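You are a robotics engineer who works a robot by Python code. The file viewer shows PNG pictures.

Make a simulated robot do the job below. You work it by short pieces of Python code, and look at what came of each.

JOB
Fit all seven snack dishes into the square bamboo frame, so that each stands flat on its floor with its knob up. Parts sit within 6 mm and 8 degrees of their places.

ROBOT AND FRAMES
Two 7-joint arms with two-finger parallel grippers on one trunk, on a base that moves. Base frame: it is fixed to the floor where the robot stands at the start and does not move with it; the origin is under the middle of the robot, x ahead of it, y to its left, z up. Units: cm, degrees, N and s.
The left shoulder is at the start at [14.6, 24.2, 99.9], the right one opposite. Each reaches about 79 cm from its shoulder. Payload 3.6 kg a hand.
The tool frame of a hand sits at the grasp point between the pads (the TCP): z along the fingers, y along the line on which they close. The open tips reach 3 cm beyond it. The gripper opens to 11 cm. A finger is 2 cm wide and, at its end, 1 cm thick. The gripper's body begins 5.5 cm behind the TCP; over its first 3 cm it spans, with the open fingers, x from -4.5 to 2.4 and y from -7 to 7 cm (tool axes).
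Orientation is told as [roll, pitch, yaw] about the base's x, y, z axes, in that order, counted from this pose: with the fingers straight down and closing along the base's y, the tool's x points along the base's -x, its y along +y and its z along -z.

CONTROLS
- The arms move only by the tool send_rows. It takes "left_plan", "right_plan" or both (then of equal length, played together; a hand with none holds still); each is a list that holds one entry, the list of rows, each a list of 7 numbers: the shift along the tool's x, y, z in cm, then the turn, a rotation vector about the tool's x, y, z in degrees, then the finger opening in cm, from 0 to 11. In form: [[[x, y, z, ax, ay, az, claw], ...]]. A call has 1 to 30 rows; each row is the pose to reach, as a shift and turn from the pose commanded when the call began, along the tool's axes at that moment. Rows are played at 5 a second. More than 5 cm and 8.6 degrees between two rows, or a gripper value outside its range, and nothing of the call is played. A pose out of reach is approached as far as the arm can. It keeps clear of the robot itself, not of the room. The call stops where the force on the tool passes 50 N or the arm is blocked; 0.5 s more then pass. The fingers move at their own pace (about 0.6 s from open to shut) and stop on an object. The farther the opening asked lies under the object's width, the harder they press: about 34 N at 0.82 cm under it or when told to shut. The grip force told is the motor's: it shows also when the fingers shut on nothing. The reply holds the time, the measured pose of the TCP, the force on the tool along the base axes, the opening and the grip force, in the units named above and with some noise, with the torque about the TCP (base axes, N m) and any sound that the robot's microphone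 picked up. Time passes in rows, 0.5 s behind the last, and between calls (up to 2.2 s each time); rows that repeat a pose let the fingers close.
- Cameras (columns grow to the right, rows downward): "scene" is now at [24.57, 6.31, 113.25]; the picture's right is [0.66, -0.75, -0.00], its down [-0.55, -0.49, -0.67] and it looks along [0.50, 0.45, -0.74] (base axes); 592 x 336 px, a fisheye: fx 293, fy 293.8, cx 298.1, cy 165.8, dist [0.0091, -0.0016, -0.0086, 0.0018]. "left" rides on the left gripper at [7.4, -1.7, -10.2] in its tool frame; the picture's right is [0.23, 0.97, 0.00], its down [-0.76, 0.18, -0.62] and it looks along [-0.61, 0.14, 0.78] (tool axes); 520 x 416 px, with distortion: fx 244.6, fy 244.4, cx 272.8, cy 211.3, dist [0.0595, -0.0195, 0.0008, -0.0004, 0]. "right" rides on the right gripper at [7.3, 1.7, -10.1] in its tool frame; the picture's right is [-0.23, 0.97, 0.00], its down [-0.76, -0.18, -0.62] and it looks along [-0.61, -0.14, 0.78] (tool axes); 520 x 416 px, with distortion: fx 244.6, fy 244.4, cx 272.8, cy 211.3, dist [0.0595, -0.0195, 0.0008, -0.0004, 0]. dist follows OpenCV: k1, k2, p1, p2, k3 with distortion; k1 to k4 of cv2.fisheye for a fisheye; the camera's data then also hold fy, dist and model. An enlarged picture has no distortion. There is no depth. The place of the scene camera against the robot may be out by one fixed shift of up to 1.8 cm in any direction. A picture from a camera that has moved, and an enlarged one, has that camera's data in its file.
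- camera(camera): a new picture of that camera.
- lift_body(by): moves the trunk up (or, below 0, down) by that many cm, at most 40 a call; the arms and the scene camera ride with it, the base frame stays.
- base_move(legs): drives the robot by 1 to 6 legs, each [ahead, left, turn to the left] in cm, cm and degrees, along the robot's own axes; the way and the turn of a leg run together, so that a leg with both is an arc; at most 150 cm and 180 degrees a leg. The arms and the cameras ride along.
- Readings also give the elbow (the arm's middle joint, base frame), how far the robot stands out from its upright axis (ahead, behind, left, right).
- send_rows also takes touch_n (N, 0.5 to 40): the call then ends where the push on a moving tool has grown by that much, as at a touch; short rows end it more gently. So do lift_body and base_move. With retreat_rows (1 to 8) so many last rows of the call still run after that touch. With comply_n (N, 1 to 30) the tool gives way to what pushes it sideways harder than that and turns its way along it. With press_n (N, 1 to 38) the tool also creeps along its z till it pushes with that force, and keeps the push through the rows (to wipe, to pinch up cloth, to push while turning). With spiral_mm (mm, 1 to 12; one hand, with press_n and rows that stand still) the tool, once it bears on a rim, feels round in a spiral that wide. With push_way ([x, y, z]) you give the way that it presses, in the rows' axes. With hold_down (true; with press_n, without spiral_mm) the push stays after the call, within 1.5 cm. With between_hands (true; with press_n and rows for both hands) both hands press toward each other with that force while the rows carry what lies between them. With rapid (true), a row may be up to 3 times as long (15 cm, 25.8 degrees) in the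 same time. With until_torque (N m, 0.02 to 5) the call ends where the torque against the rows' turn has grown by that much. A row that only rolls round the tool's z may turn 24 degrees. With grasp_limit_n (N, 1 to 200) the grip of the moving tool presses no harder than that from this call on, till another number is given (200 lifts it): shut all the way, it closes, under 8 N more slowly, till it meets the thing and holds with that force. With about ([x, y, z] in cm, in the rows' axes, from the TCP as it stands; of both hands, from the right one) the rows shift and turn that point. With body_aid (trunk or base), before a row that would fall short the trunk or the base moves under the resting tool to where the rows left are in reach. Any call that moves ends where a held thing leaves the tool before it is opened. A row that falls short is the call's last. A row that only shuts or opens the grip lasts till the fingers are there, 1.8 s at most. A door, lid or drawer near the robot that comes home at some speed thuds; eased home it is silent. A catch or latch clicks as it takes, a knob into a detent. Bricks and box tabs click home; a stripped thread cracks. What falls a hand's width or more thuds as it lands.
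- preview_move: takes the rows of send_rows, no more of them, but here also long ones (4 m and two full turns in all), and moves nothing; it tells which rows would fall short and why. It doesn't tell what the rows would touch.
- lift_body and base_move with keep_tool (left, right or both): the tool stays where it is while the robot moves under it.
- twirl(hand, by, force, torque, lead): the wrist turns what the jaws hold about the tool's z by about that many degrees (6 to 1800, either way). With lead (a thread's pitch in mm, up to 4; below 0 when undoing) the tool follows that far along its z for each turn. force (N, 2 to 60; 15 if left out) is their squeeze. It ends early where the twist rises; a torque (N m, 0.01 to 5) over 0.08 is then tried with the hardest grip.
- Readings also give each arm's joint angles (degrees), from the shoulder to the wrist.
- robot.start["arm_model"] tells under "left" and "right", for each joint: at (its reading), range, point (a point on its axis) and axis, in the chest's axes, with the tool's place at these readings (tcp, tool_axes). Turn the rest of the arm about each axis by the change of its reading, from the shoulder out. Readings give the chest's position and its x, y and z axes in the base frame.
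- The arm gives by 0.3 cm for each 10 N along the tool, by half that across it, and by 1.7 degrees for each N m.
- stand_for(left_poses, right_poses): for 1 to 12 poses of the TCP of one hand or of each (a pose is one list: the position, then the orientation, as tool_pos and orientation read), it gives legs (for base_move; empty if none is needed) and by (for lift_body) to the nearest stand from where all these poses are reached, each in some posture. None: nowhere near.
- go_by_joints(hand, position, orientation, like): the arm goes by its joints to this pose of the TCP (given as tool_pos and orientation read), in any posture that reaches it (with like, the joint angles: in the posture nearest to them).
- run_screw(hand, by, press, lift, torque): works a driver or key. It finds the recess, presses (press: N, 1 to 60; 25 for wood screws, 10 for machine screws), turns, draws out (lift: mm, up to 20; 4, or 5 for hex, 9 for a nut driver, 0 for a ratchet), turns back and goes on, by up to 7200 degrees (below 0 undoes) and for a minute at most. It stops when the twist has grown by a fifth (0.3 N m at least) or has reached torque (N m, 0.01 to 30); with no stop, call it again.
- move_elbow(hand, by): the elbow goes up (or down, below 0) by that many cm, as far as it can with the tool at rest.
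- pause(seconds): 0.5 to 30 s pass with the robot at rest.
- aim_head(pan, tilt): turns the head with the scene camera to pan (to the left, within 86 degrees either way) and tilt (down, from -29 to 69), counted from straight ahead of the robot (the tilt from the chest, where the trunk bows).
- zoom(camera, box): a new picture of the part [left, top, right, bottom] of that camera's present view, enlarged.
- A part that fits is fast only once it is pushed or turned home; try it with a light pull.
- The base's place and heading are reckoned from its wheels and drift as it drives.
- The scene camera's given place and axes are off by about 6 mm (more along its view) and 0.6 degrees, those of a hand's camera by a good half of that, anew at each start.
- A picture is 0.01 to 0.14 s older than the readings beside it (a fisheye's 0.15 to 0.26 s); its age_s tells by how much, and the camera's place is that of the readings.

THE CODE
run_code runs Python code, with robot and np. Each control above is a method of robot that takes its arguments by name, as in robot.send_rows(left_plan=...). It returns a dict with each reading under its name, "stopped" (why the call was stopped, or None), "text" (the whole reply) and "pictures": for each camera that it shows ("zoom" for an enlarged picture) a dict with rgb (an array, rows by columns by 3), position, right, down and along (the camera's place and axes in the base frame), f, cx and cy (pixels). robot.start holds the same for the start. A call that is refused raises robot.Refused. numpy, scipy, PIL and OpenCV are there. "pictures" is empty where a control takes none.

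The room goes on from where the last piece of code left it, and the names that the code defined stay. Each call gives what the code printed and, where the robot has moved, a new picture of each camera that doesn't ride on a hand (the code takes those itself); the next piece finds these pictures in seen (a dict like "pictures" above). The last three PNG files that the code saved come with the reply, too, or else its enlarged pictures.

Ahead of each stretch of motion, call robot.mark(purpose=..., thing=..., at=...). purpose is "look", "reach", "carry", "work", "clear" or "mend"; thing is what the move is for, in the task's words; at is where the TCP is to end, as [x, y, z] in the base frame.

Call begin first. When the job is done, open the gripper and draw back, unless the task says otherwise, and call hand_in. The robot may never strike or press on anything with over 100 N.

Request:
begin()

```text
The code runs in /workdir/runs/start0.
time_s: 0.0
left_tool_pos: [33.35, 48.0, 96.64]
left_orientation: [0.0, 0.0, 0.0]
left_force: [0.1, -0.2, -0.4]
left_torque: [-0.01, 0.02, -0.03]
left_grip_width: 11.0
left_grip_force: 0.0
left_joint angles: [121.3, -6.9, 64.9, 122.3, 16.5, 134.1, 9.2]
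left_elbow: [45.13, 22.99, 106.9]
right_tool_pos: [43.71, 2.31, 96.47]
right_orientation: [0.0, -0.1, 0.0]
right_force: [0.0, 0.0, 0.4]
right_torque: [0.01, 0.0, 0.0]
right_grip_width: 10.98
right_grip_force: 0.1
right_joint angles: [130.9, 9.3, -81.6, 102.1, -108.3, 119.2, -124.8]
right_elbow: [43.72, -26.56, 111.11]
trunk travel left (down, up): [-11.9, 64.4]
robot x, y, heading: [-0.54, -0.11, -0.2]
stands out: [52.4, 27.0, 54.9, 31.8]
chest position: [12.88, 0.06, 100.66]
chest axes: [[0.9353, 0.0, -0.3538], [0.0, 1.0, -0.0001], [0.3538, 0.0001, 0.9353]]
head pan, tilt: [41.5, 47.7]
at 0 s; pictures: scene
```

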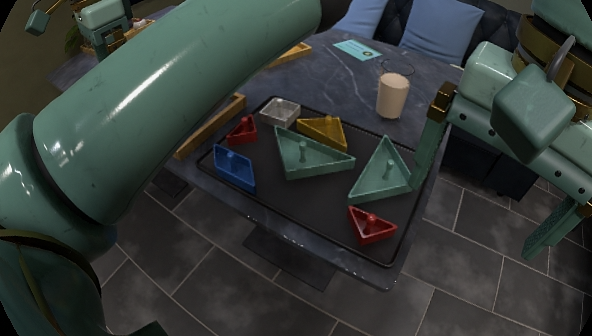

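```python
import numpy as np, cv2
from PIL import Image
print(robot.start.keys())
for k,v in robot.start.items():
    if k not in('pictures','text'): print(k, v)
p=robot.start['pictures']['scene']
print({k:v for k,v in p.items() if k!='rgb'})
L=robot.camera(camera='left'); R=robot.camera(camera='right')
print(L['text'])
print({k:v for k,v in L['pictures']['left'].items() if k!='rgb'})
Image.fromarray(L['pictures']['left']['rgb']).resize((1040,832),Image.LANCZOS).save('l.png')
Image.fromarray(R['pictures']['right']['rgb']).resize((1040,832),Image.LANCZOS).save('r.png')
Image.fromarray(p['rgb']).resize((1184,672),Image.LANCZOS).save('s.png')
```

```text
dict_keys(['stopped', 'text', 'time_s', 'left_tool_pos', 'left_orientation', 'left_force', 'left_torque', 'left_grip_width', 'left_grip_force', 'left_joint angles', 'left_elbow', 'right_tool_pos', 'right_orientation', 'right_force', 'right_torque', 'right_grip_width', 'right_grip_force', 'right_joint angles', 'right_elbow', 'trunk travel left (down, up)', 'robot x, y, heading', 'stands out', 'chest position', 'chest axes', 'head pan, tilt', 'pictures', 'arm_model'])
stopped None
time_s 0.0
left_tool_pos [33.35, 48.0, 96.64]
left_orientation [0.0, 0.0, 0.0]
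left_force [0.1, -0.2, -0.4]
left_torque [-0.01, 0.02, -0.03]
left_grip_width 11.0
left_grip_force 0.0
left_joint angles [121.3, -6.9, 64.9, 122.3, 16.5, 134.1, 9.2]
left_elbow [45.13, 22.99, 106.9]
right_tool_pos [43.71, 2.31, 96.47]
right_orientation [0.0, -0.1, 0.0]
right_force [0.0, 0.0, 0.4]
right_torque [0.01, 0.0, 0.0]
right_grip_width 10.98
right_grip_force 0.1
right_joint angles [130.9, 9.3, -81.6, 102.1, -108.3, 119.2, -124.8]
right_elbow [43.72, -26.56, 111.11]
trunk travel left (down, up) [-11.9, 64.4]
robot x, y, heading [-0.54, -0.11, -0.2]
stands out [52.4, 27.0, 54.9, 31.8]
chest position [12.88, 0.06, 100.66]
chest axes [[0.9353, 0.0, -0.3538], [0.0, 1.0, -0.0001], [0.3538, 0.0001, 0.9353]]
head pan, tilt [41.5, 47.7]
arm_model {'left': {'at': [121.33, -6.91, 64.9, 122.29, 16.5, 134.07, 9.21], 'range': [[-66.0, 170.0], [-23.0, 147.0], [-147.0, 147.0], [2.0, 144.0], [-164.0, 164.0], [-164.0, 164.0], [-172.0, 172.0]], 'point': [[1.92, 17.36, 0.01], [1.92, 24.16, 0.01], [9.85, 23.03, 4.85], [27.99, 23.03, 17.36], [24.71, 31.73, 20.0], [13.73, 47.87, 21.53], [15.68, 47.87, 16.39]], 'axis': [[0.0, -1.0, -0.0001], [-0.5206, -0.0001, 0.8538], [-0.8476, 0.1203, -0.5168], [-0.515, -0.4212, 0.7466], [0.5609, -0.8242, -0.0781], [-0.3064, -0.855, 0.4184], [-0.3542, -0.0004, 0.9352]], 'slides': [False, False, False, False, False, False, False], 'tcp': [20.46, 47.88, 3.76], 'tool_axes': [[-0.9352, -0.0003, -0.3542], [-0.0004, 1.0, 0.0003], [0.3542, 0.0004, -0.9352]]}, 'right': {'at': [130.95, 9.28, -81.6, 102.08, -108.31, 119.24, -124.84], 'range': [[-66.0, 170.0], [-23.0, 147.0], [-147.0, 147.0], [2.0, 144.0], [-164.0, 164.0], [-164.0, 164.0], [-172.0, 172.0]], 'point': [[1.92, -17.38, 0.01], [1.92, -24.18, 0.0], [8.89, -25.69, 6.06], [25.23, -26.37, 20.83], [26.16,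 -17.13, 23.49], [23.57, 2.23, 24.96], [25.52, 2.24, 19.82]], 'axis': [[0.0, -1.0, -0.0001], [0.6559, 0.0001, -0.7548], [0.7449, -0.1613, 0.6473], [-0.6667, -0.1443, 0.7312], [-0.1319, 0.9884, 0.0748], [-0.4877, 0.4954, -0.7189], [0.3538, 0.0005, -0.9353]], 'slides': [False, False, False, False, False, False, False], 'tcp': [30.3, 2.24, 7.19], 'tool_axes': [[-0.9353, 0.0005, -0.3538], [0.0003, 1.0, 0.0007], [0.3538, 0.0005, -0.9353]]}}
{'position': array([ 24.57,   6.31, 113.25]), 'right': array([ 6.622e-01, -7.494e-01, -4.000e-04]), 'down': array([-0.5549, -0.49  , -0.6723]), 'along': array([ 0.5036,  0.4454, -0.7403]), 'f': 293.0, 'cx': 298.1, 'cy': 165.8, 'fy': 293.8, 'dist': array([ 0.0091, -0.0016, -0.0086,  0.0018]), 'model': 'fisheye', 'age_s': 0.228}
taken
{'position': array([ 25.95,  46.21, 106.9 ]), 'right': array([-2.279e-01,  9.737e-01, -6.000e-04]), 'down': array([0.7614, 0.1785, 0.6232]), 'along': array([ 0.6069,  0.1416, -0.782 ]), 'f': 244.6, 'cx': 272.8, 'cy': 211.3, 'fy': 244.4, 'dist': array([ 0.0595, -0.0195,  0.0008, -0.0004,  0.    ]), 'model': 'radial', 'age_s': 0.034}
at 0 s; pictures: l.png, r.png, s.png
```

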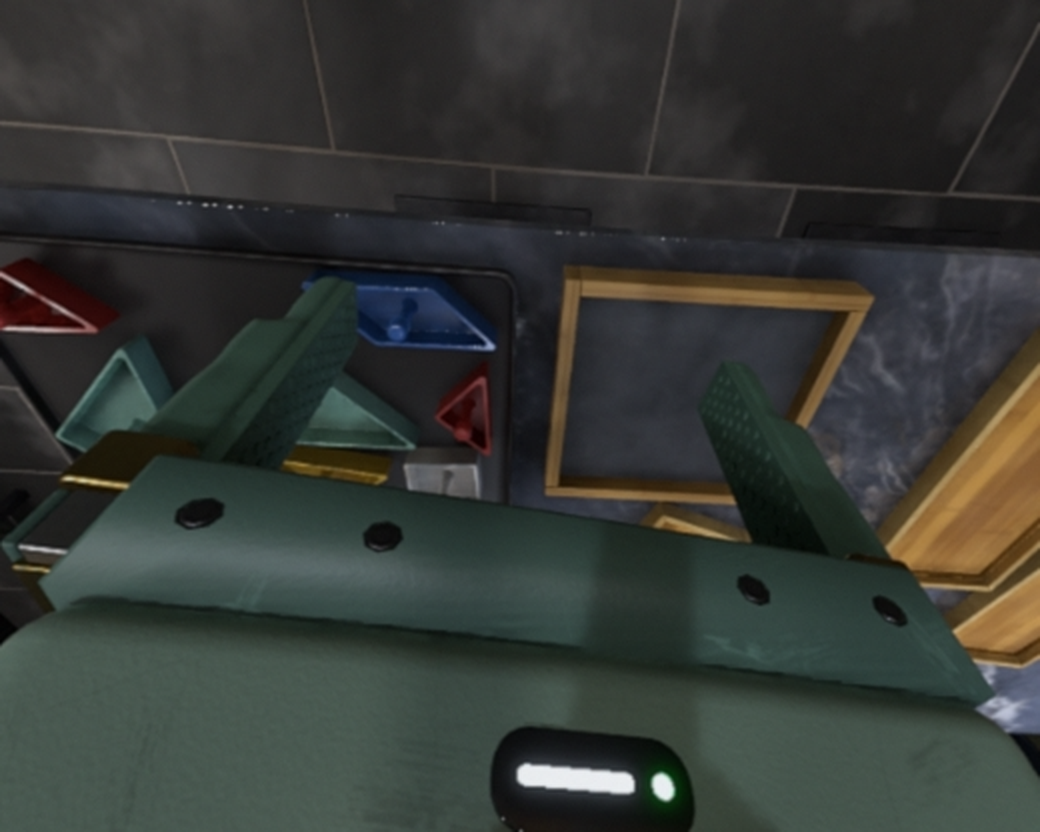

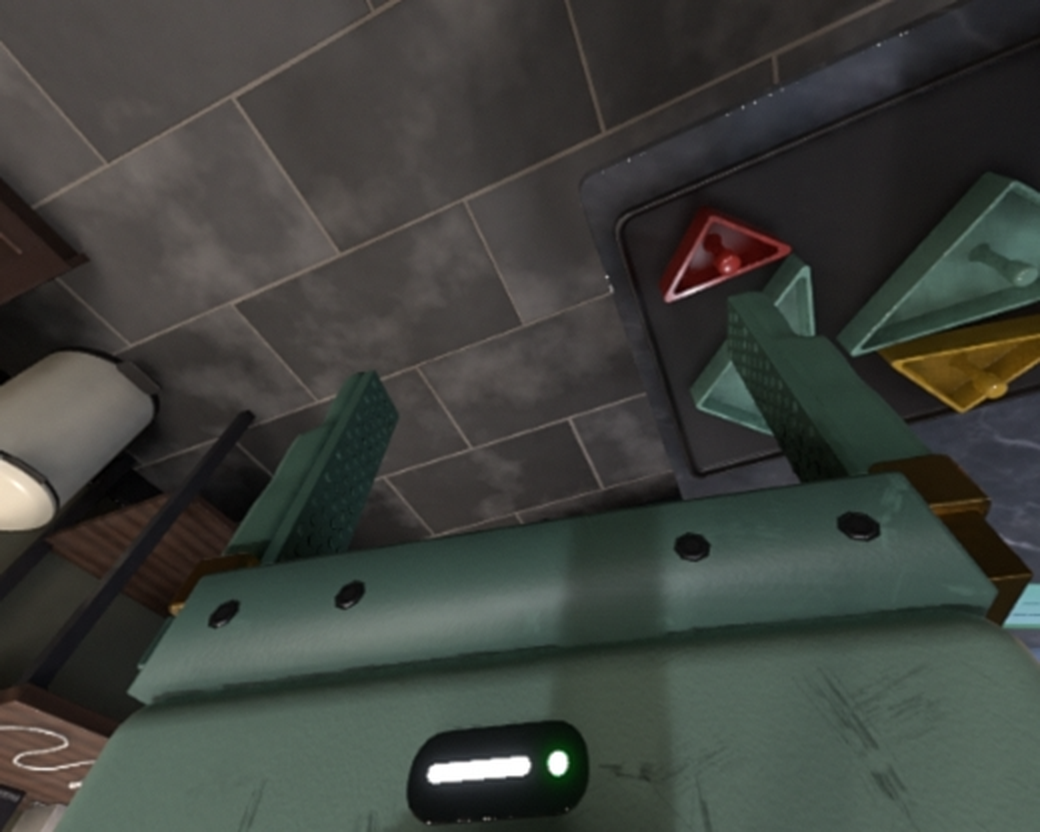

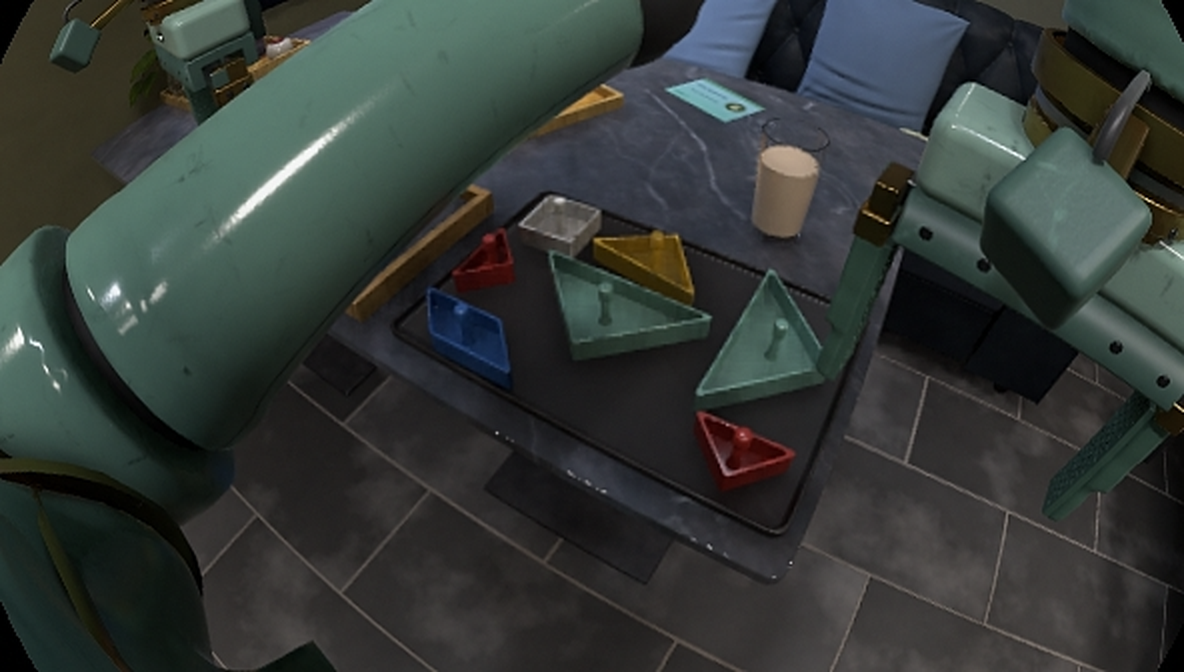

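```python
def meta(p): return {k:v for k,v in p.items() if k!='rgb'}
def Rcam(p):
    R=np.stack([p['right'],p['down'],p['along']],1).astype(float)
    u,s,vt=np.linalg.svd(R); return u@vt
def Kc(p): return np.array([[p['f'],0,p['cx']],[0,p.get('fy',p['f']),p['cy']],[0,0,1.]])
def proj(p,X):
    X=np.atleast_2d(np.asarray(X,float)); c=(X-np.asarray(p['position']))@Rcam(p)
    m=p.get('model')
    fx=p['f']; fy=p.get('fy',fx)
    if m=='fisheye':
        r=np.hypot(c[:,0],c[:,1]); th=np.arctan2(r,c[:,2]); k=p['dist']
        td=th*(1+k[0]*th**2+k[1]*th**4+k[2]*th**6+k[3]*th**8)
        s=td/np.maximum(r,1e-9); x=c[:,0]*s; y=c[:,1]*s
    else:
        z=np.maximum(c[:,2],1e-6); x=c[:,0]/z; y=c[:,1]/z
        if m=='radial':
            k1,k2,p1,p2,k3=p['dist']; r2=x*x+y*y; f=1+k1*r2+k2*r2**2+k3*r2**3
            x,y=x*f+2*p1*x*y+p2*(r2+2*x*x), y*f+p1*(r2+2*y*y)+2*p2*x*y
            bad=r2>3.2; x=np.where(bad,1e3,x)
    return np.stack([x*fx+p['cx'],y*fy+p['cy']],1)
def ray(p,uv):
    uv=np.atleast_2d(np.asarray(uv,float)); m=p.get('model')
    if m=='fisheye': n=cv2.fisheye.undistortPoints(uv[:,None,:],Kc(p),np.asarray(p['dist'],float))[:,0]
    elif m=='radial': n=cv2.undistortPointsIter(uv[:,None,:],Kc(p),np.asarray(p['dist'],float),None,None,(3,50,1e-9))[:,0]
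    else: n=np.stack([(uv[:,0]-p['cx'])/p['f'],(uv[:,1]-p['cy'])/p.get('fy',p['f'])],1)
    d=np.c_[n,np.ones(len(n))]@Rcam(p).T
    return d/np.linalg.norm(d,axis=1,keepdims=True)
def onz(p,uv,z):
    d=ray(p,uv); o=np.asarray(p['position'],float); t=(z-o[2])/d[:,2]; return o+d*t[:,None]
def tri(obs):
    A=np.zeros((3,3)); b=np.zeros(3); rs=[]
    for p,uv in obs:
        d=ray(p,uv)[0]; o=np.asarray(p['position'],float); M=np.eye(3)-np.outer(d,d); A+=M; b+=M@o; rs.append((M,o))
    X=np.linalg.solve(A,b); return X,[float(np.linalg.norm(M@(X-o))) for M,o in rs]
def zoom(cam,box):
    r=robot.zoom(camera=cam,box=[int(round(b)) for b in box]); return r['pictures']['zoom']
def save(p,name,s=1):
    a=p['rgb'] if isinstance(p,dict) else p
    im=Image.fromarray(a)
    if s!=1: im=im.resize((int(im.width*s),int(im.height*s)),Image.LANCZOS)
    im.save(name)
np.set_printoptions(precision=3,suppress=True)
S0=p; L0=L['pictures']['left']; R0=R['pictures']['right']
zs=zoom('scene',[180,80,440,270]); print(meta(zs),zs['rgb'].shape)
zl=zoom('left',[260,120,450,270]); print(meta(zl),zl['rgb'].shape)
zr=zoom('right',[320,70,520,230]); print(meta(zr),zr['rgb'].shape)
save(zs,'a.png',2);save(zl,'b.png',2);save(zr,'c.png',2)
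```

```text
{'position': array([ 24.57,   6.31, 113.25]), 'right': array([ 0.662, -0.749, -0.   ]), 'down': array([-0.555, -0.49 , -0.672]), 'along': array([ 0.504,  0.445, -0.74 ]), 'f': 594.5, 'cx': 264.6, 'cy': 273.1, 'age_s': 0.228} (592, 592, 3)
{'position': array([ 25.95,  46.21, 106.9 ]), 'right': array([-0.228,  0.974, -0.001]), 'down': array([0.761, 0.178, 0.623]), 'along': array([ 0.607,  0.142, -0.782]), 'f': 683.7, 'cx': 36.1, 'cy': 253.6, 'age_s': 0.034} (417, 520, 3)
{'position': array([ 36.43,   3.96, 106.58]), 'right': array([ 0.227,  0.974, -0.   ]), 'down': array([ 0.762, -0.178,  0.622]), 'along': array([ 0.606, -0.142, -0.783]), 'f': 647.4, 'cx': -116.8, 'cy': 367.8, 'age_s': 0.051} (417, 520, 3)
at 0 s; pictures: a.png, b.png, c.png
```

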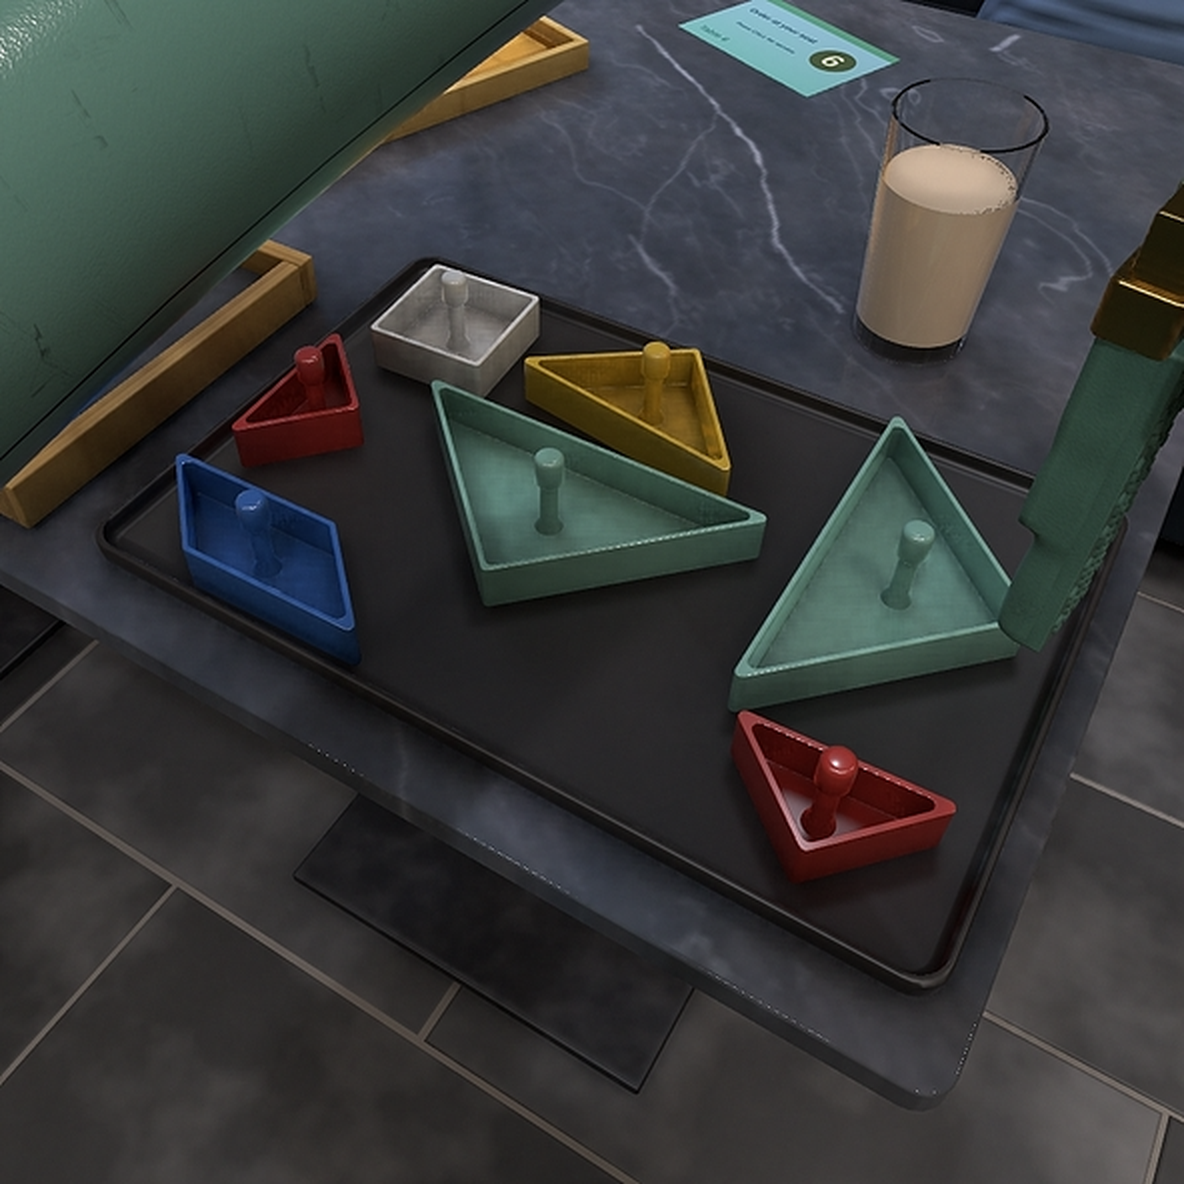

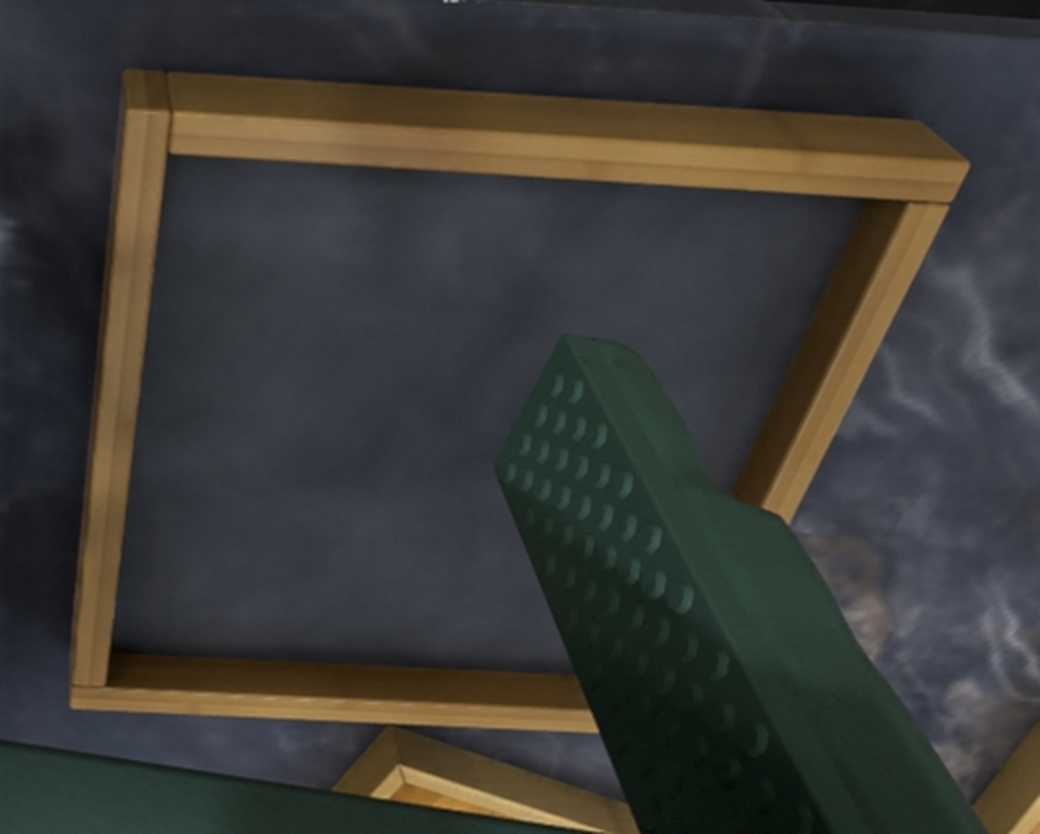

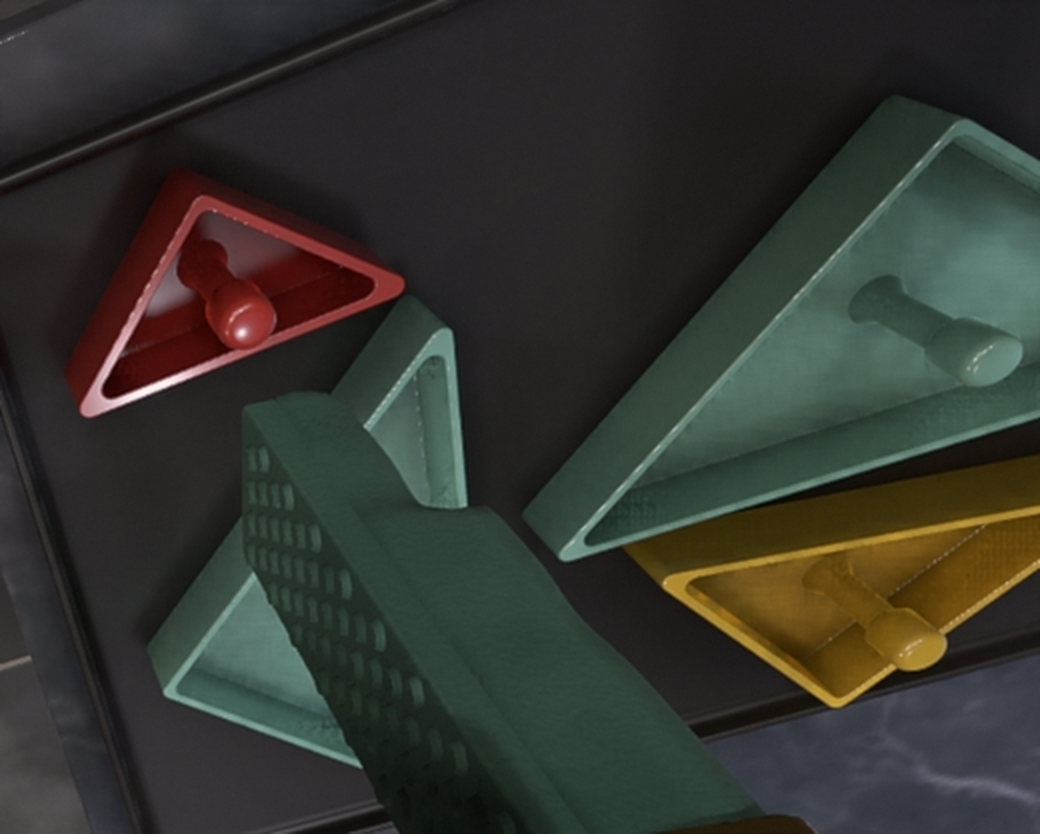

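```python
zl2=zoom('left',[130,120,270,260]); zl3=zoom('left',[0,115,140,255]); zl4=zoom('left',[300,150,520,390])
save(zl2,'a.png',2);save(zl3,'b.png',2);save(zl4,'c.png',2)
for z in (zl2,zl3,zl4): print(meta(z),z['rgb'].shape)
```

```text
{'position': array([ 25.95,  46.21, 106.9 ]), 'right': array([-0.228,  0.974, -0.001]), 'down': array([0.761, 0.178, 0.623]), 'along': array([ 0.607,  0.142, -0.782]), 'f': 732.3, 'cx': 473.9, 'cy': 271.6, 'age_s': 0.034} (417, 520, 3)
{'position': array([ 25.95,  46.21, 106.9 ]), 'right': array([-0.228,  0.974, -0.001]), 'down': array([0.761, 0.178, 0.623]), 'along': array([ 0.607,  0.142, -0.782]), 'f': 743.1, 'cx': 798.9, 'cy': 286.7, 'age_s': 0.034} (417, 520, 3)
{'position': array([ 25.95,  46.21, 106.9 ]), 'right': array([-0.228,  0.974, -0.001]), 'down': array([0.761, 0.178, 0.623]), 'along': array([ 0.607,  0.142, -0.782]), 'f': 433.8, 'cx': 53.3, 'cy': 108.3, 'age_s': 0.034} (417, 520, 3)
at 0 s; pictures: a.png, b.png, c.png
```

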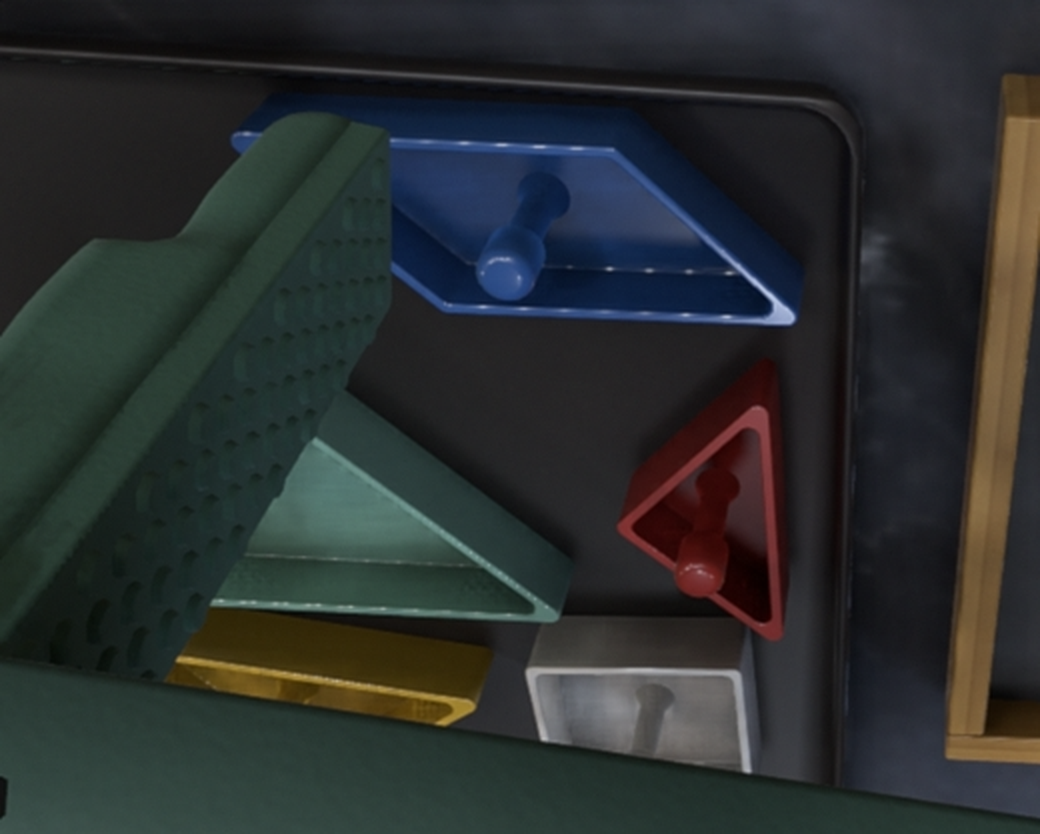

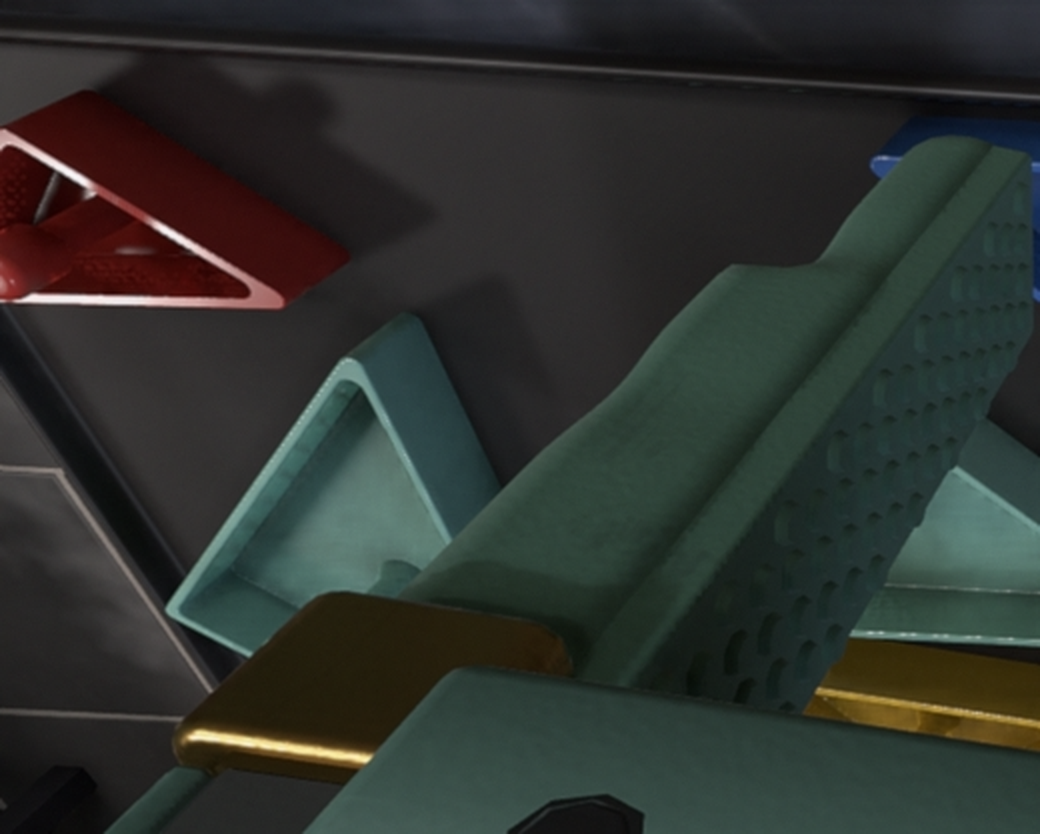

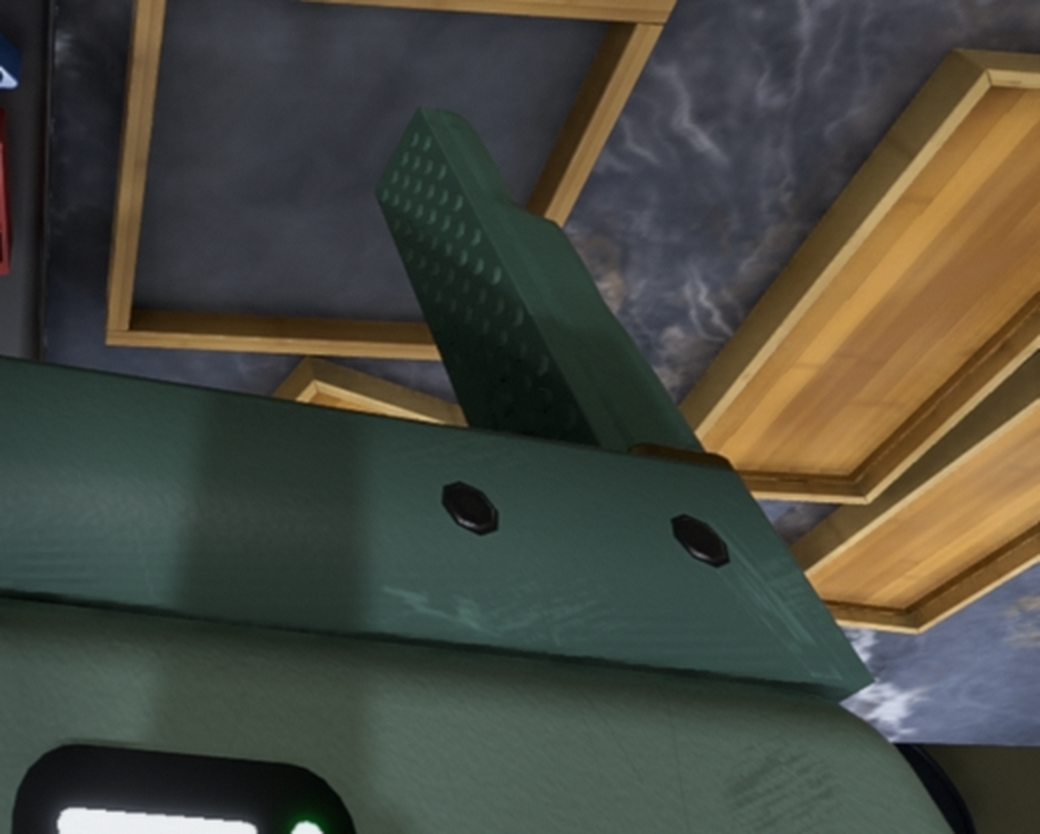

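```python
h=lambda u,v:((u+.5)/2-.5,(v+.5)/2-.5)
pts={
'rA1':[(zs,h(742,712)),(zr,h(404,284)),(zl3,h(285,305))],
'rA2':[(zs,h(955,806)),(zr,h(86,415))],
'rA0':[(zs,h(803,848)),(zr,h(198,197)),(zl3,h(3,130))],
'rAk':[(zs,h(838,757)),(zr,h(245,322))],
'g1a':[(zs,h(737,675)),(zr,h(447,328)),(zl3,h(350,358))],
'g10':[(zr,h(164,693)),(zl3,h(166,610))],
'g2a':[(zs,h(435,382)),(zl2,h(556,618))],
'g2b':[(zs,h(766,517)),(zr,h(563,558))],
'g20':[(zs,h(479,570)),(zr,h(962,119))],
'g2k':[(zs,h(550,456)),(zr,h(992,360))],
'b1':[(zs,h(180,456)),(zl2,h(794,322))],
'b2':[(zs,h(184,556)),(zl2,h(616,149))],
'b3':[(zs,h(354,627)),(zl2,h(233,139))],
'b4':[(zs,h(335,520)),(zl2,h(444,311))],
'bk':[(zs,h(251,498)),(zl2,h(503,275))],
'rB1':[(zs,h(339,335)),(zl2,h(778,638))],
'rB0':[(zs,h(358,405)),(zl2,h(618,527))],
'rB2':[(zs,h(235,430)),(zl2,h(762,407))],
'rBk':[(zs,h(308,353)),(zl2,h(700,577))],
'f1':[(zs,h(312,257)),(zl,h(71,708))],
'f0':[(zs,h(3,490)),(zl,h(124,110))],
'f0b':[(zs,h(28,528)),(zl,h(124,71))],
}
for k,o in pts.items():
    X,e=tri(o); print(k,X,np.round(e,2))
print(onz(zl,[h(124,110),h(969,162),h(71,708),h(169,152),h(910,201),h(107,686)],77.5))
```

```text
rA1 [51.377 17.755 72.83 ] [0.52 0.43 0.13]
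rA2 [55.455  9.756 68.959] [0.08 0.08]
rA0 [47.919 12.584 72.724] [0.53 0.45 0.12]
rAk [52.623 14.105 71.243] [0.26 0.26]
g1a [52.767 18.941 72.851] [0.55 0.48 0.11]
g10 [63.762 10.812 72.699] [0.07 0.07]
g2a [56.937 41.349 73.787] [0.14 0.14]
g2b [65.098 25.537 67.906] [0.14 0.14]
g20 [53.181 35.113 66.739] [0.07 0.07]
g2k [59.188 35.493 70.238] [0.16 0.16]
b1 [44.977 46.637 73.928] [0.32 0.32]
b2 [41.43 41.72 73.44] [0.44 0.44]
b3 [43.446 32.834 73.534] [0.23 0.23]
b4 [46.936 37.884 73.822] [0.18 0.18]
bk [44.123 39.795 76.146] [0.21 0.21]
rB1 [56.315 47.979 73.728] [0.11 0.11]
rB0 [52.967 42.862 73.907] [0.11 0.11]
rB2 [47.921 46.234 73.777] [0.25 0.25]
rBk [52.316 45.427 76.217] [0.09 0.09]
f1 [59.863 54.075 74.132] [0.13 0.13]
f0 [38.08  50.405 74.474] [0.52 0.52]
f0b [38.345 50.55  71.455] [0.41 0.41]
[[37.454 50.061 77.5  ]
 [34.241 69.189 77.5  ]
 [56.541 53.298 77.5  ]
 [38.181 51.308 77.5  ]
 [35.406 68.456 77.5  ]
 [55.337 54.151 77.5  ]]
at 0 s; pictures: none, as the robot has not moved
```

```python
z1=zoom('scene',[335,190,410,255]); z2=zoom('right',[325,95,405,160]); z3=zoom('left',[175,130,260,235])
save(z1,'a.png',2);save(z2,'b.png',2);save(z3,'c.png',2)
for z in (z1,z2,z3): print(meta(z),z['rgb'].shape)
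```

```text
{'position': array([ 24.57,   6.31, 113.25]), 'right': array([ 0.662, -0.749, -0.   ]), 'down': array([-0.555, -0.49 , -0.672]), 'along': array([ 0.504,  0.445, -0.74 ]), 'f': 2057.6, 'cx': -261.3, 'cy': -128.5, 'age_s': 0.228} (592, 592, 3)
{'position': array([ 36.43,   3.96, 106.58]), 'right': array([ 0.227,  0.974, -0.   ]), 'down': array([ 0.762, -0.178,  0.622]), 'along': array([ 0.606, -0.142, -0.783]), 'f': 1587.4, 'cx': -329.4, 'cy': 745.4, 'age_s': 0.051} (417, 520, 3)
{'position': array([ 25.95,  46.21, 106.9 ]), 'right': array([-0.228,  0.974, -0.001]), 'down': array([0.761, 0.178, 0.623]), 'along': array([ 0.607,  0.142, -0.782]), 'f': 975.4, 'cx': 478.4, 'cy': 322.7, 'age_s': 0.034} (417, 520, 3)
at 0 s; pictures: a.png, b.png, c.png
```

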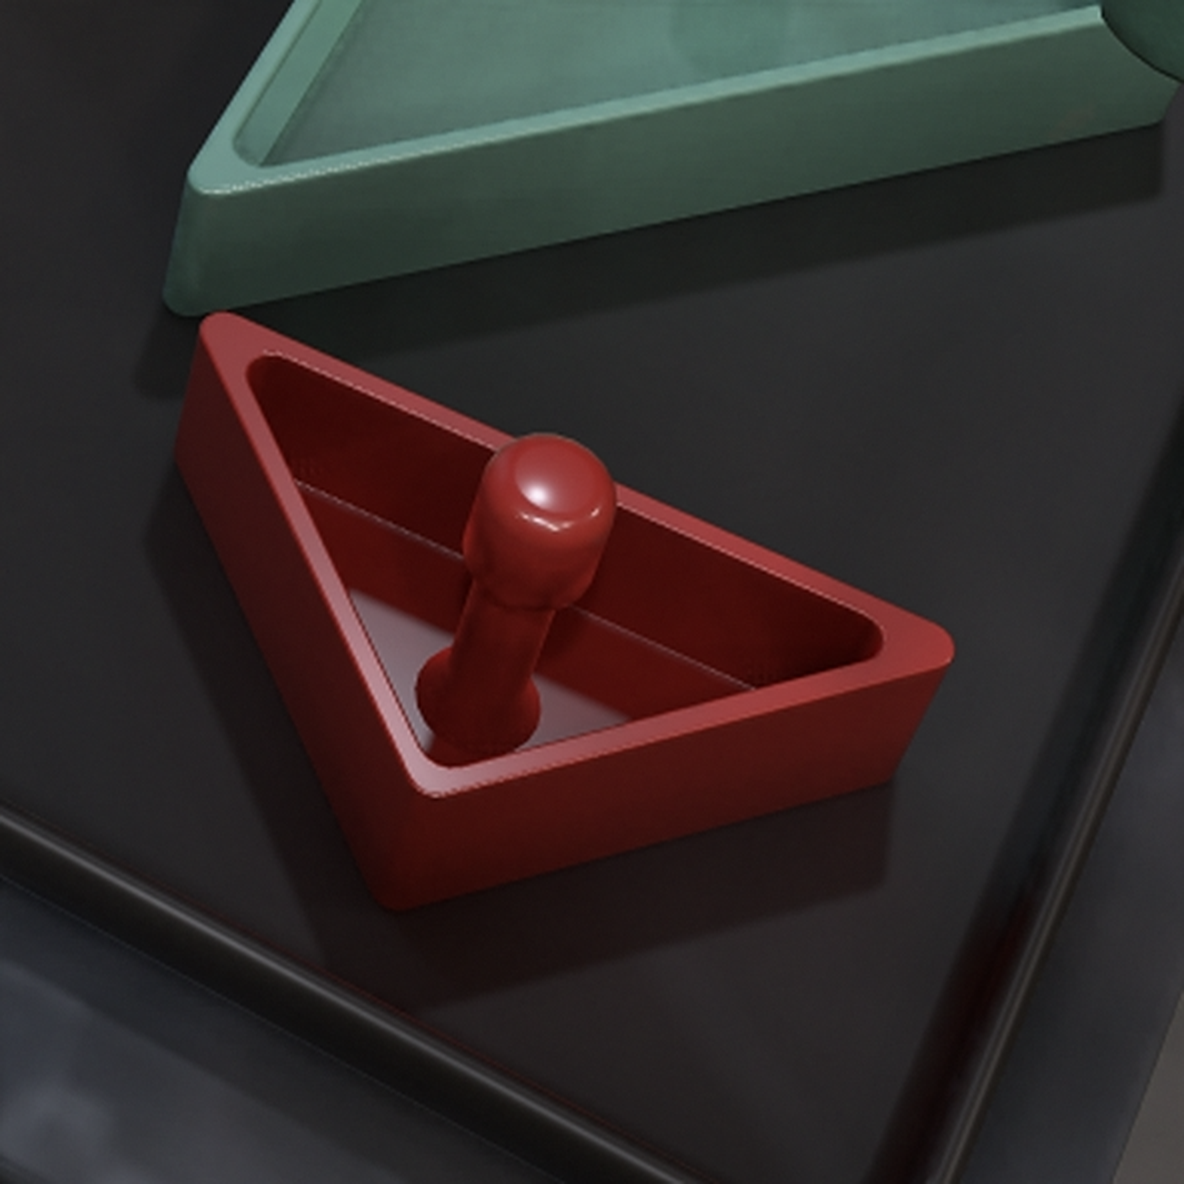

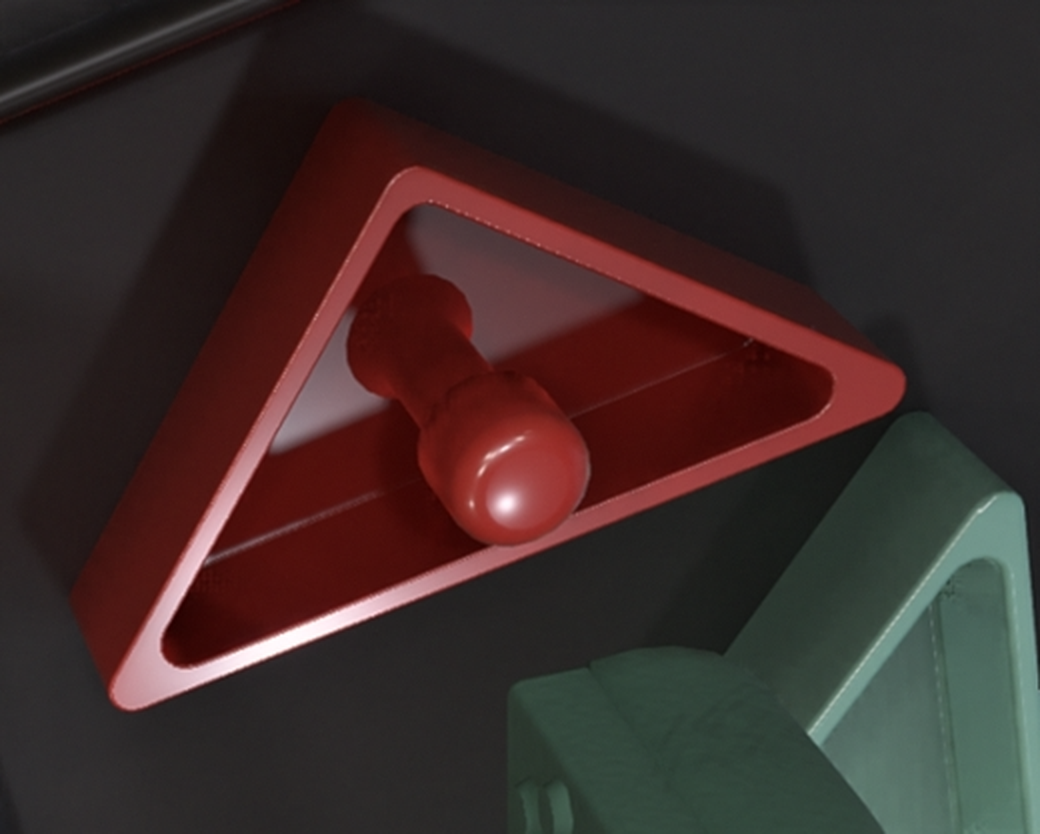

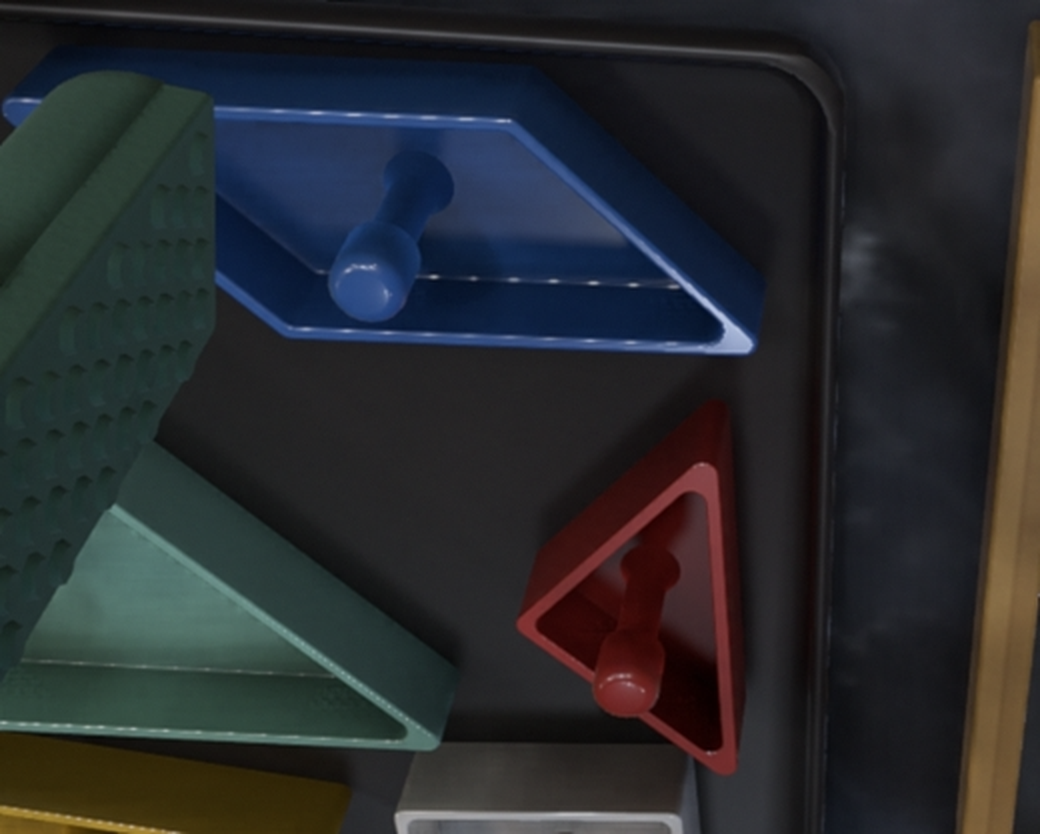

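```python
import time
from scipy.spatial.transform import Rotation as Rot
from scipy.optimize import least_squares
from scipy import ndimage as ndi
def rv(v): return cv2.Rodrigues(np.radians(np.asarray(v,float)))[0]
def Rz(a):
    a=np.radians(a); return np.array([[np.cos(a),-np.sin(a),0],[np.sin(a),np.cos(a),0],[0,0,1.]])
def triv(hh): return np.array([[2*hh/3,0],[-hh/3,hh],[-hh/3,-hh]])
UN={'g1':triv(.5),'g2':triv(.5),'y':triv(.5/2**.5),'rA':triv(.25),'rB':triv(.25),
    'w':np.array([[.25,0],[0,.25],[-.25,0],[0,-.25]]),'b':np.array([[3,-1],[1,1],[-3,1],[-1,-1]])/8}
def _ins(V):
    E=np.roll(V,-1,0)-V; E/=np.linalg.norm(E,axis=1,keepdims=True); N=np.stack([E[:,1],-E[:,0]],1)
    Np=np.roll(N,1,0); B=-(N+Np)/(1+(N*Np).sum(1))[:,None]
    return N,B
UN['F']=np.array([[1,1],[-1,1],[-1,-1],[1,-1.]])*.5
NB={k:_ins(v.copy()) for k,v in UN.items()}
def poly(k,S,ins): return UN[k]*S+NB[k][1]*ins
def corr(p,d):
    R=Rcam(p); q=dict(p); q['position']=np.asarray(p['position'],float)+R@np.asarray(d[:3]); R2=R@rv(d[3:6])
    q['right'],q['down'],q['along']=R2.T; return q
names=['g1','g2','y','rA','rB','w','b']
# (piece, vertex or 'k', top?, cam, pic, uv)
M=[('rA',0,1,[(zs,803,850),(zr,198,197),(zl3,3,130)]),('rA',2,1,[(zs,741,712),(zr,404,284),(zl3,285,305)]),('rA',1,1,[(zs,955,806),(zr,86,415)]),
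('rA',0,0,[(zs,798,882),(zr,178,170),(zl3,85,91)]),('rA',2,0,[(zl3,349,259)]),('rA','k',1,[(zs,840,758),(zr,247,323)]),
('g1',2,1,[(zs,735,676),(zr,447,328),(zl3,350,358)]),('g1',0,1,[(zr,164,693),(zl3,166,610)]),('g1',1,1,[(zs,897,417)]),('g1',2,0,[(zs,732,709),(zr,408,295),(zl3,410,314)]),
('g2',2,1,[(zs,434,382),(zl2,556,618)]),('g2',1,1,[(zs,767,517),(zr,561,558)]),('g2',0,1,[(zs,479,571),(zr,962,119)]),('g2',0,0,[(zs,487,606),(zr,893,96)]),
('g2','k',1,[(zs,550,456),(zr,996,361)]),
('b',0,1,[(zs,179,455),(zl2,794,322)]),('b',1,1,[(zs,184,556),(zl2,616,147)]),('b',2,1,[(zs,354,628),(zl2,232,139)]),('b',3,1,[(zs,335,520),(zl2,444,312)]),('b','k',1,[(zs,250,497),(zl2,503,276)]),('b',2,0,[(zs,358,663)]),
('rB',1,1,[(zs,339,335),(zl2,778,639)]),('rB',0,1,[(zs,358,406),(zl2,618,527)]),('rB',2,1,[(zs,234,430),(zl2,762,406)]),('rB','k',1,[(zs,307,353),(zl2,699,579)]),
('y',0,1,[(zs,700,349),(zr,835,708)]),('y',1,1,[(zs,524,359),(zl2,476,706)]),('y',2,1,[(zs,728,471),(zr,664,582)]),('y','k',1,[(zs,656,348),(zr,921,650)]),
('w',0,1,[(zs,540,297)]),('w',1,1,[(zs,436,264)]),('w',2,1,[(zs,371,326),(zl2,741,670)]),('w',3,1,[(zs,479,367),(zl2,527,668)]),('w','k',1,[(zs,454,277)]),
('F',2,1,[(zs,3,490),(zl,124,110)]),('F',3,1,[(zs,312,257),(zl,71,708)]),('F',1,1,[(zl,969,162)]),('F',2,0,[(zs,28,528),(zl,124,70)]),('F',1,0,[(zl,921,120)]),('F',3,0,[(zs,316,297)]),
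('Fi',2,1,[(zl,169,152)]),('Fi',1,1,[(zl,910,201)]),('Fi',3,1,[(zl,107,686)])]
camof=lambda p: 'scene' if p is zs else ('right' if p is zr else 'left')
x0=dict(S=[20.],g=[.1],H=[2.3],Hk=[4.6],zt=[70.5],ztab=[70.2],Hf=[2.9],a=[20.3],wf=[1.2],
 g1=[62,16.5,-80],g2=[54,32.5,190],y=[61,31.5,10],rA=[51,13.5,190],rB=[52.3,45.5,-78],w=[61,44.5,-33],b=[44.2,39.8,102.8],F=[47,63,10],
 scene=[0]*6,left=[0]*6,right=[0]*6)
keys=list(x0); 
def unpack(x):
    d={};i=0
    for k in keys: n=len(x0[k]); d[k]=x[i:i+n]; i+=n
    return d
def mpt(d,k,i,top):
    if k in('F','Fi'):
        v=poly('F',d['a'][0],-d['wf'][0] if k=='F' else 0)[i]; q=d['F']; z=d['ztab'][0]+top*d['Hf'][0]
    else:
        q=d[k]
        if i=='k': v=np.zeros(2); z=d['zt'][0]+d['Hk'][0]
        else:
            B=NB[k][1][i]; nb=np.linalg.norm(B); v=poly(k,d['S'][0],d['g'][0])[i]+B/nb*.27*(nb-1); z=d['zt'][0]+top*d['H'][0]
    return Rz(q[2])@np.r_[v,0]+[q[0],q[1],z]
def res(x):
    d=unpack(x); r=[]; cc={}
    for k,i,top,o in M:
        X=mpt(d,k,i,top)
        for p,u,v in o:
            if id(p) not in cc: cc[id(p)]=corr(p,d[camof(p)])
            r+=list((proj(cc[id(p)],X)[0]-h(u,v))/0.7)
    r+=list(d['scene']/[1.2,1.2,1.2,.5,.5,.5])+list(d['left']/.25)+list(d['right']/.25)
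    return np.array(r)
sol=least_squares(res,np.concatenate([np.array(x0[k],float) for k in keys]),loss='soft_l1')
d0=unpack(sol.x); sd=unpack(np.sqrt(np.diag(np.linalg.inv(sol.jac.T@sol.jac))))
for k in keys: print(k,d0[k],sd[k])
print(np.round(res(sol.x),1))
```

```text
S [19.979] [0.212]
g [0.101] [0.015]
H [2.454] [0.038]
Hk [4.728] [0.07]
zt [70.151] [0.439]
ztab [70.056] [0.458]
Hf [2.734] [0.069]
a [20.06] [0.228]
wf [1.16] [0.032]
g1 [ 62.683  17.187 -80.711] [0.403 0.225 0.256]
g2 [ 56.648  31.512 189.415] [0.357 0.214 0.303]
y [64.858 32.397  0.262] [0.424 0.227 0.349]
rA [ 51.071  13.007 191.962] [0.317 0.231 0.356]
rB [ 53.565  45.723 -78.26 ] [0.339 0.271 0.566]
w [ 63.159  44.436 -32.606] [0.411 0.276 0.604]
b [ 45.167  39.572 100.627] [0.279 0.227 0.303]
F [48.5   63.604  9.365] [0.327 0.422 0.209]
scene [ 1.313  0.198  1.072  0.045 -0.293  0.335] [0.321 0.272 0.284 0.171 0.247 0.17 ]
left [ 0.002  0.027  0.156  0.048 -0.045  0.03 ] [0.25  0.202 0.255 0.131 0.162 0.157]
right [-0.04  -0.031 -0.246  0.092 -0.011 -0.27 ] [0.244 0.21  0.277 0.201 0.193 0.208]
[ 0.2  0.1  1.6 -0.3 -0.7 -0.1 -0.6  0.6  0.1  0.7  1.  -2.2  0.5  0.6
 -1.9 -0.1 -3.7 -0.5 -1.1 -0.3 -0.4  0.6  0.2 -0.5  2.4 -3.3  3.6 11.
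  1.4 -0.3 -1.5 -0.5  0.7  0.1 -0.3  0.   0.7  0.5  1.4  0.1 -1.4  0.5
  1.2  0.  -0.5 -0.7 -0.3 -0.2  1.3 -1.  -0.8  1.1  0.4 -0.3  3.  -0.4
 -0.3 -0.4 -1.3 -0.3  0.2 -0.7  5.9 -5.3 -5.6 19.4  0.6  0.   1.2 -1.
  0.  -4.8 -2.5  1.7 -1.6  0.6 -0.5  0.2 -0.3  2.2  0.5 -0.1  0.7  3.
  0.8  0.3  0.3  0.4 -1.6 -0.4 -1.5  0.2 -0.   1.1 -0.5  0.3 -0.2 -0.7
 -1.1  0.7 -3.3  0.2  9.1 -0.2 -0.2  0.  -0.1  1.3  2.6 -0.3 -1.6  0.5
  0.8 -1.5 -0.2 -0.1 -3.   5.3  2.8 -7.6 -0.9  0.6  0.5  0.5  0.2  1.2
 -2.5  0.6 -1.2 -1.3  0.7  0.5 -0.2  0.6  4.8 -0.9  2.6 -1.2 -1.1 -0.7
  0.2 -0.5  1.3  0.1  0.1  0.2  0.4 -0.7 -0.2  0.4  0.7 -1.3 -1.1  1.1
 -1.  -0.9 -0.7  0.2  1.1  0.2  0.9  0.1 -0.6  0.7  0.   0.1  0.6  0.2
 -0.2  0.1 -0.2 -0.1 -1.   0.4 -0.  -1.1]
at 0 s; pictures: none, as the robot has not moved
```

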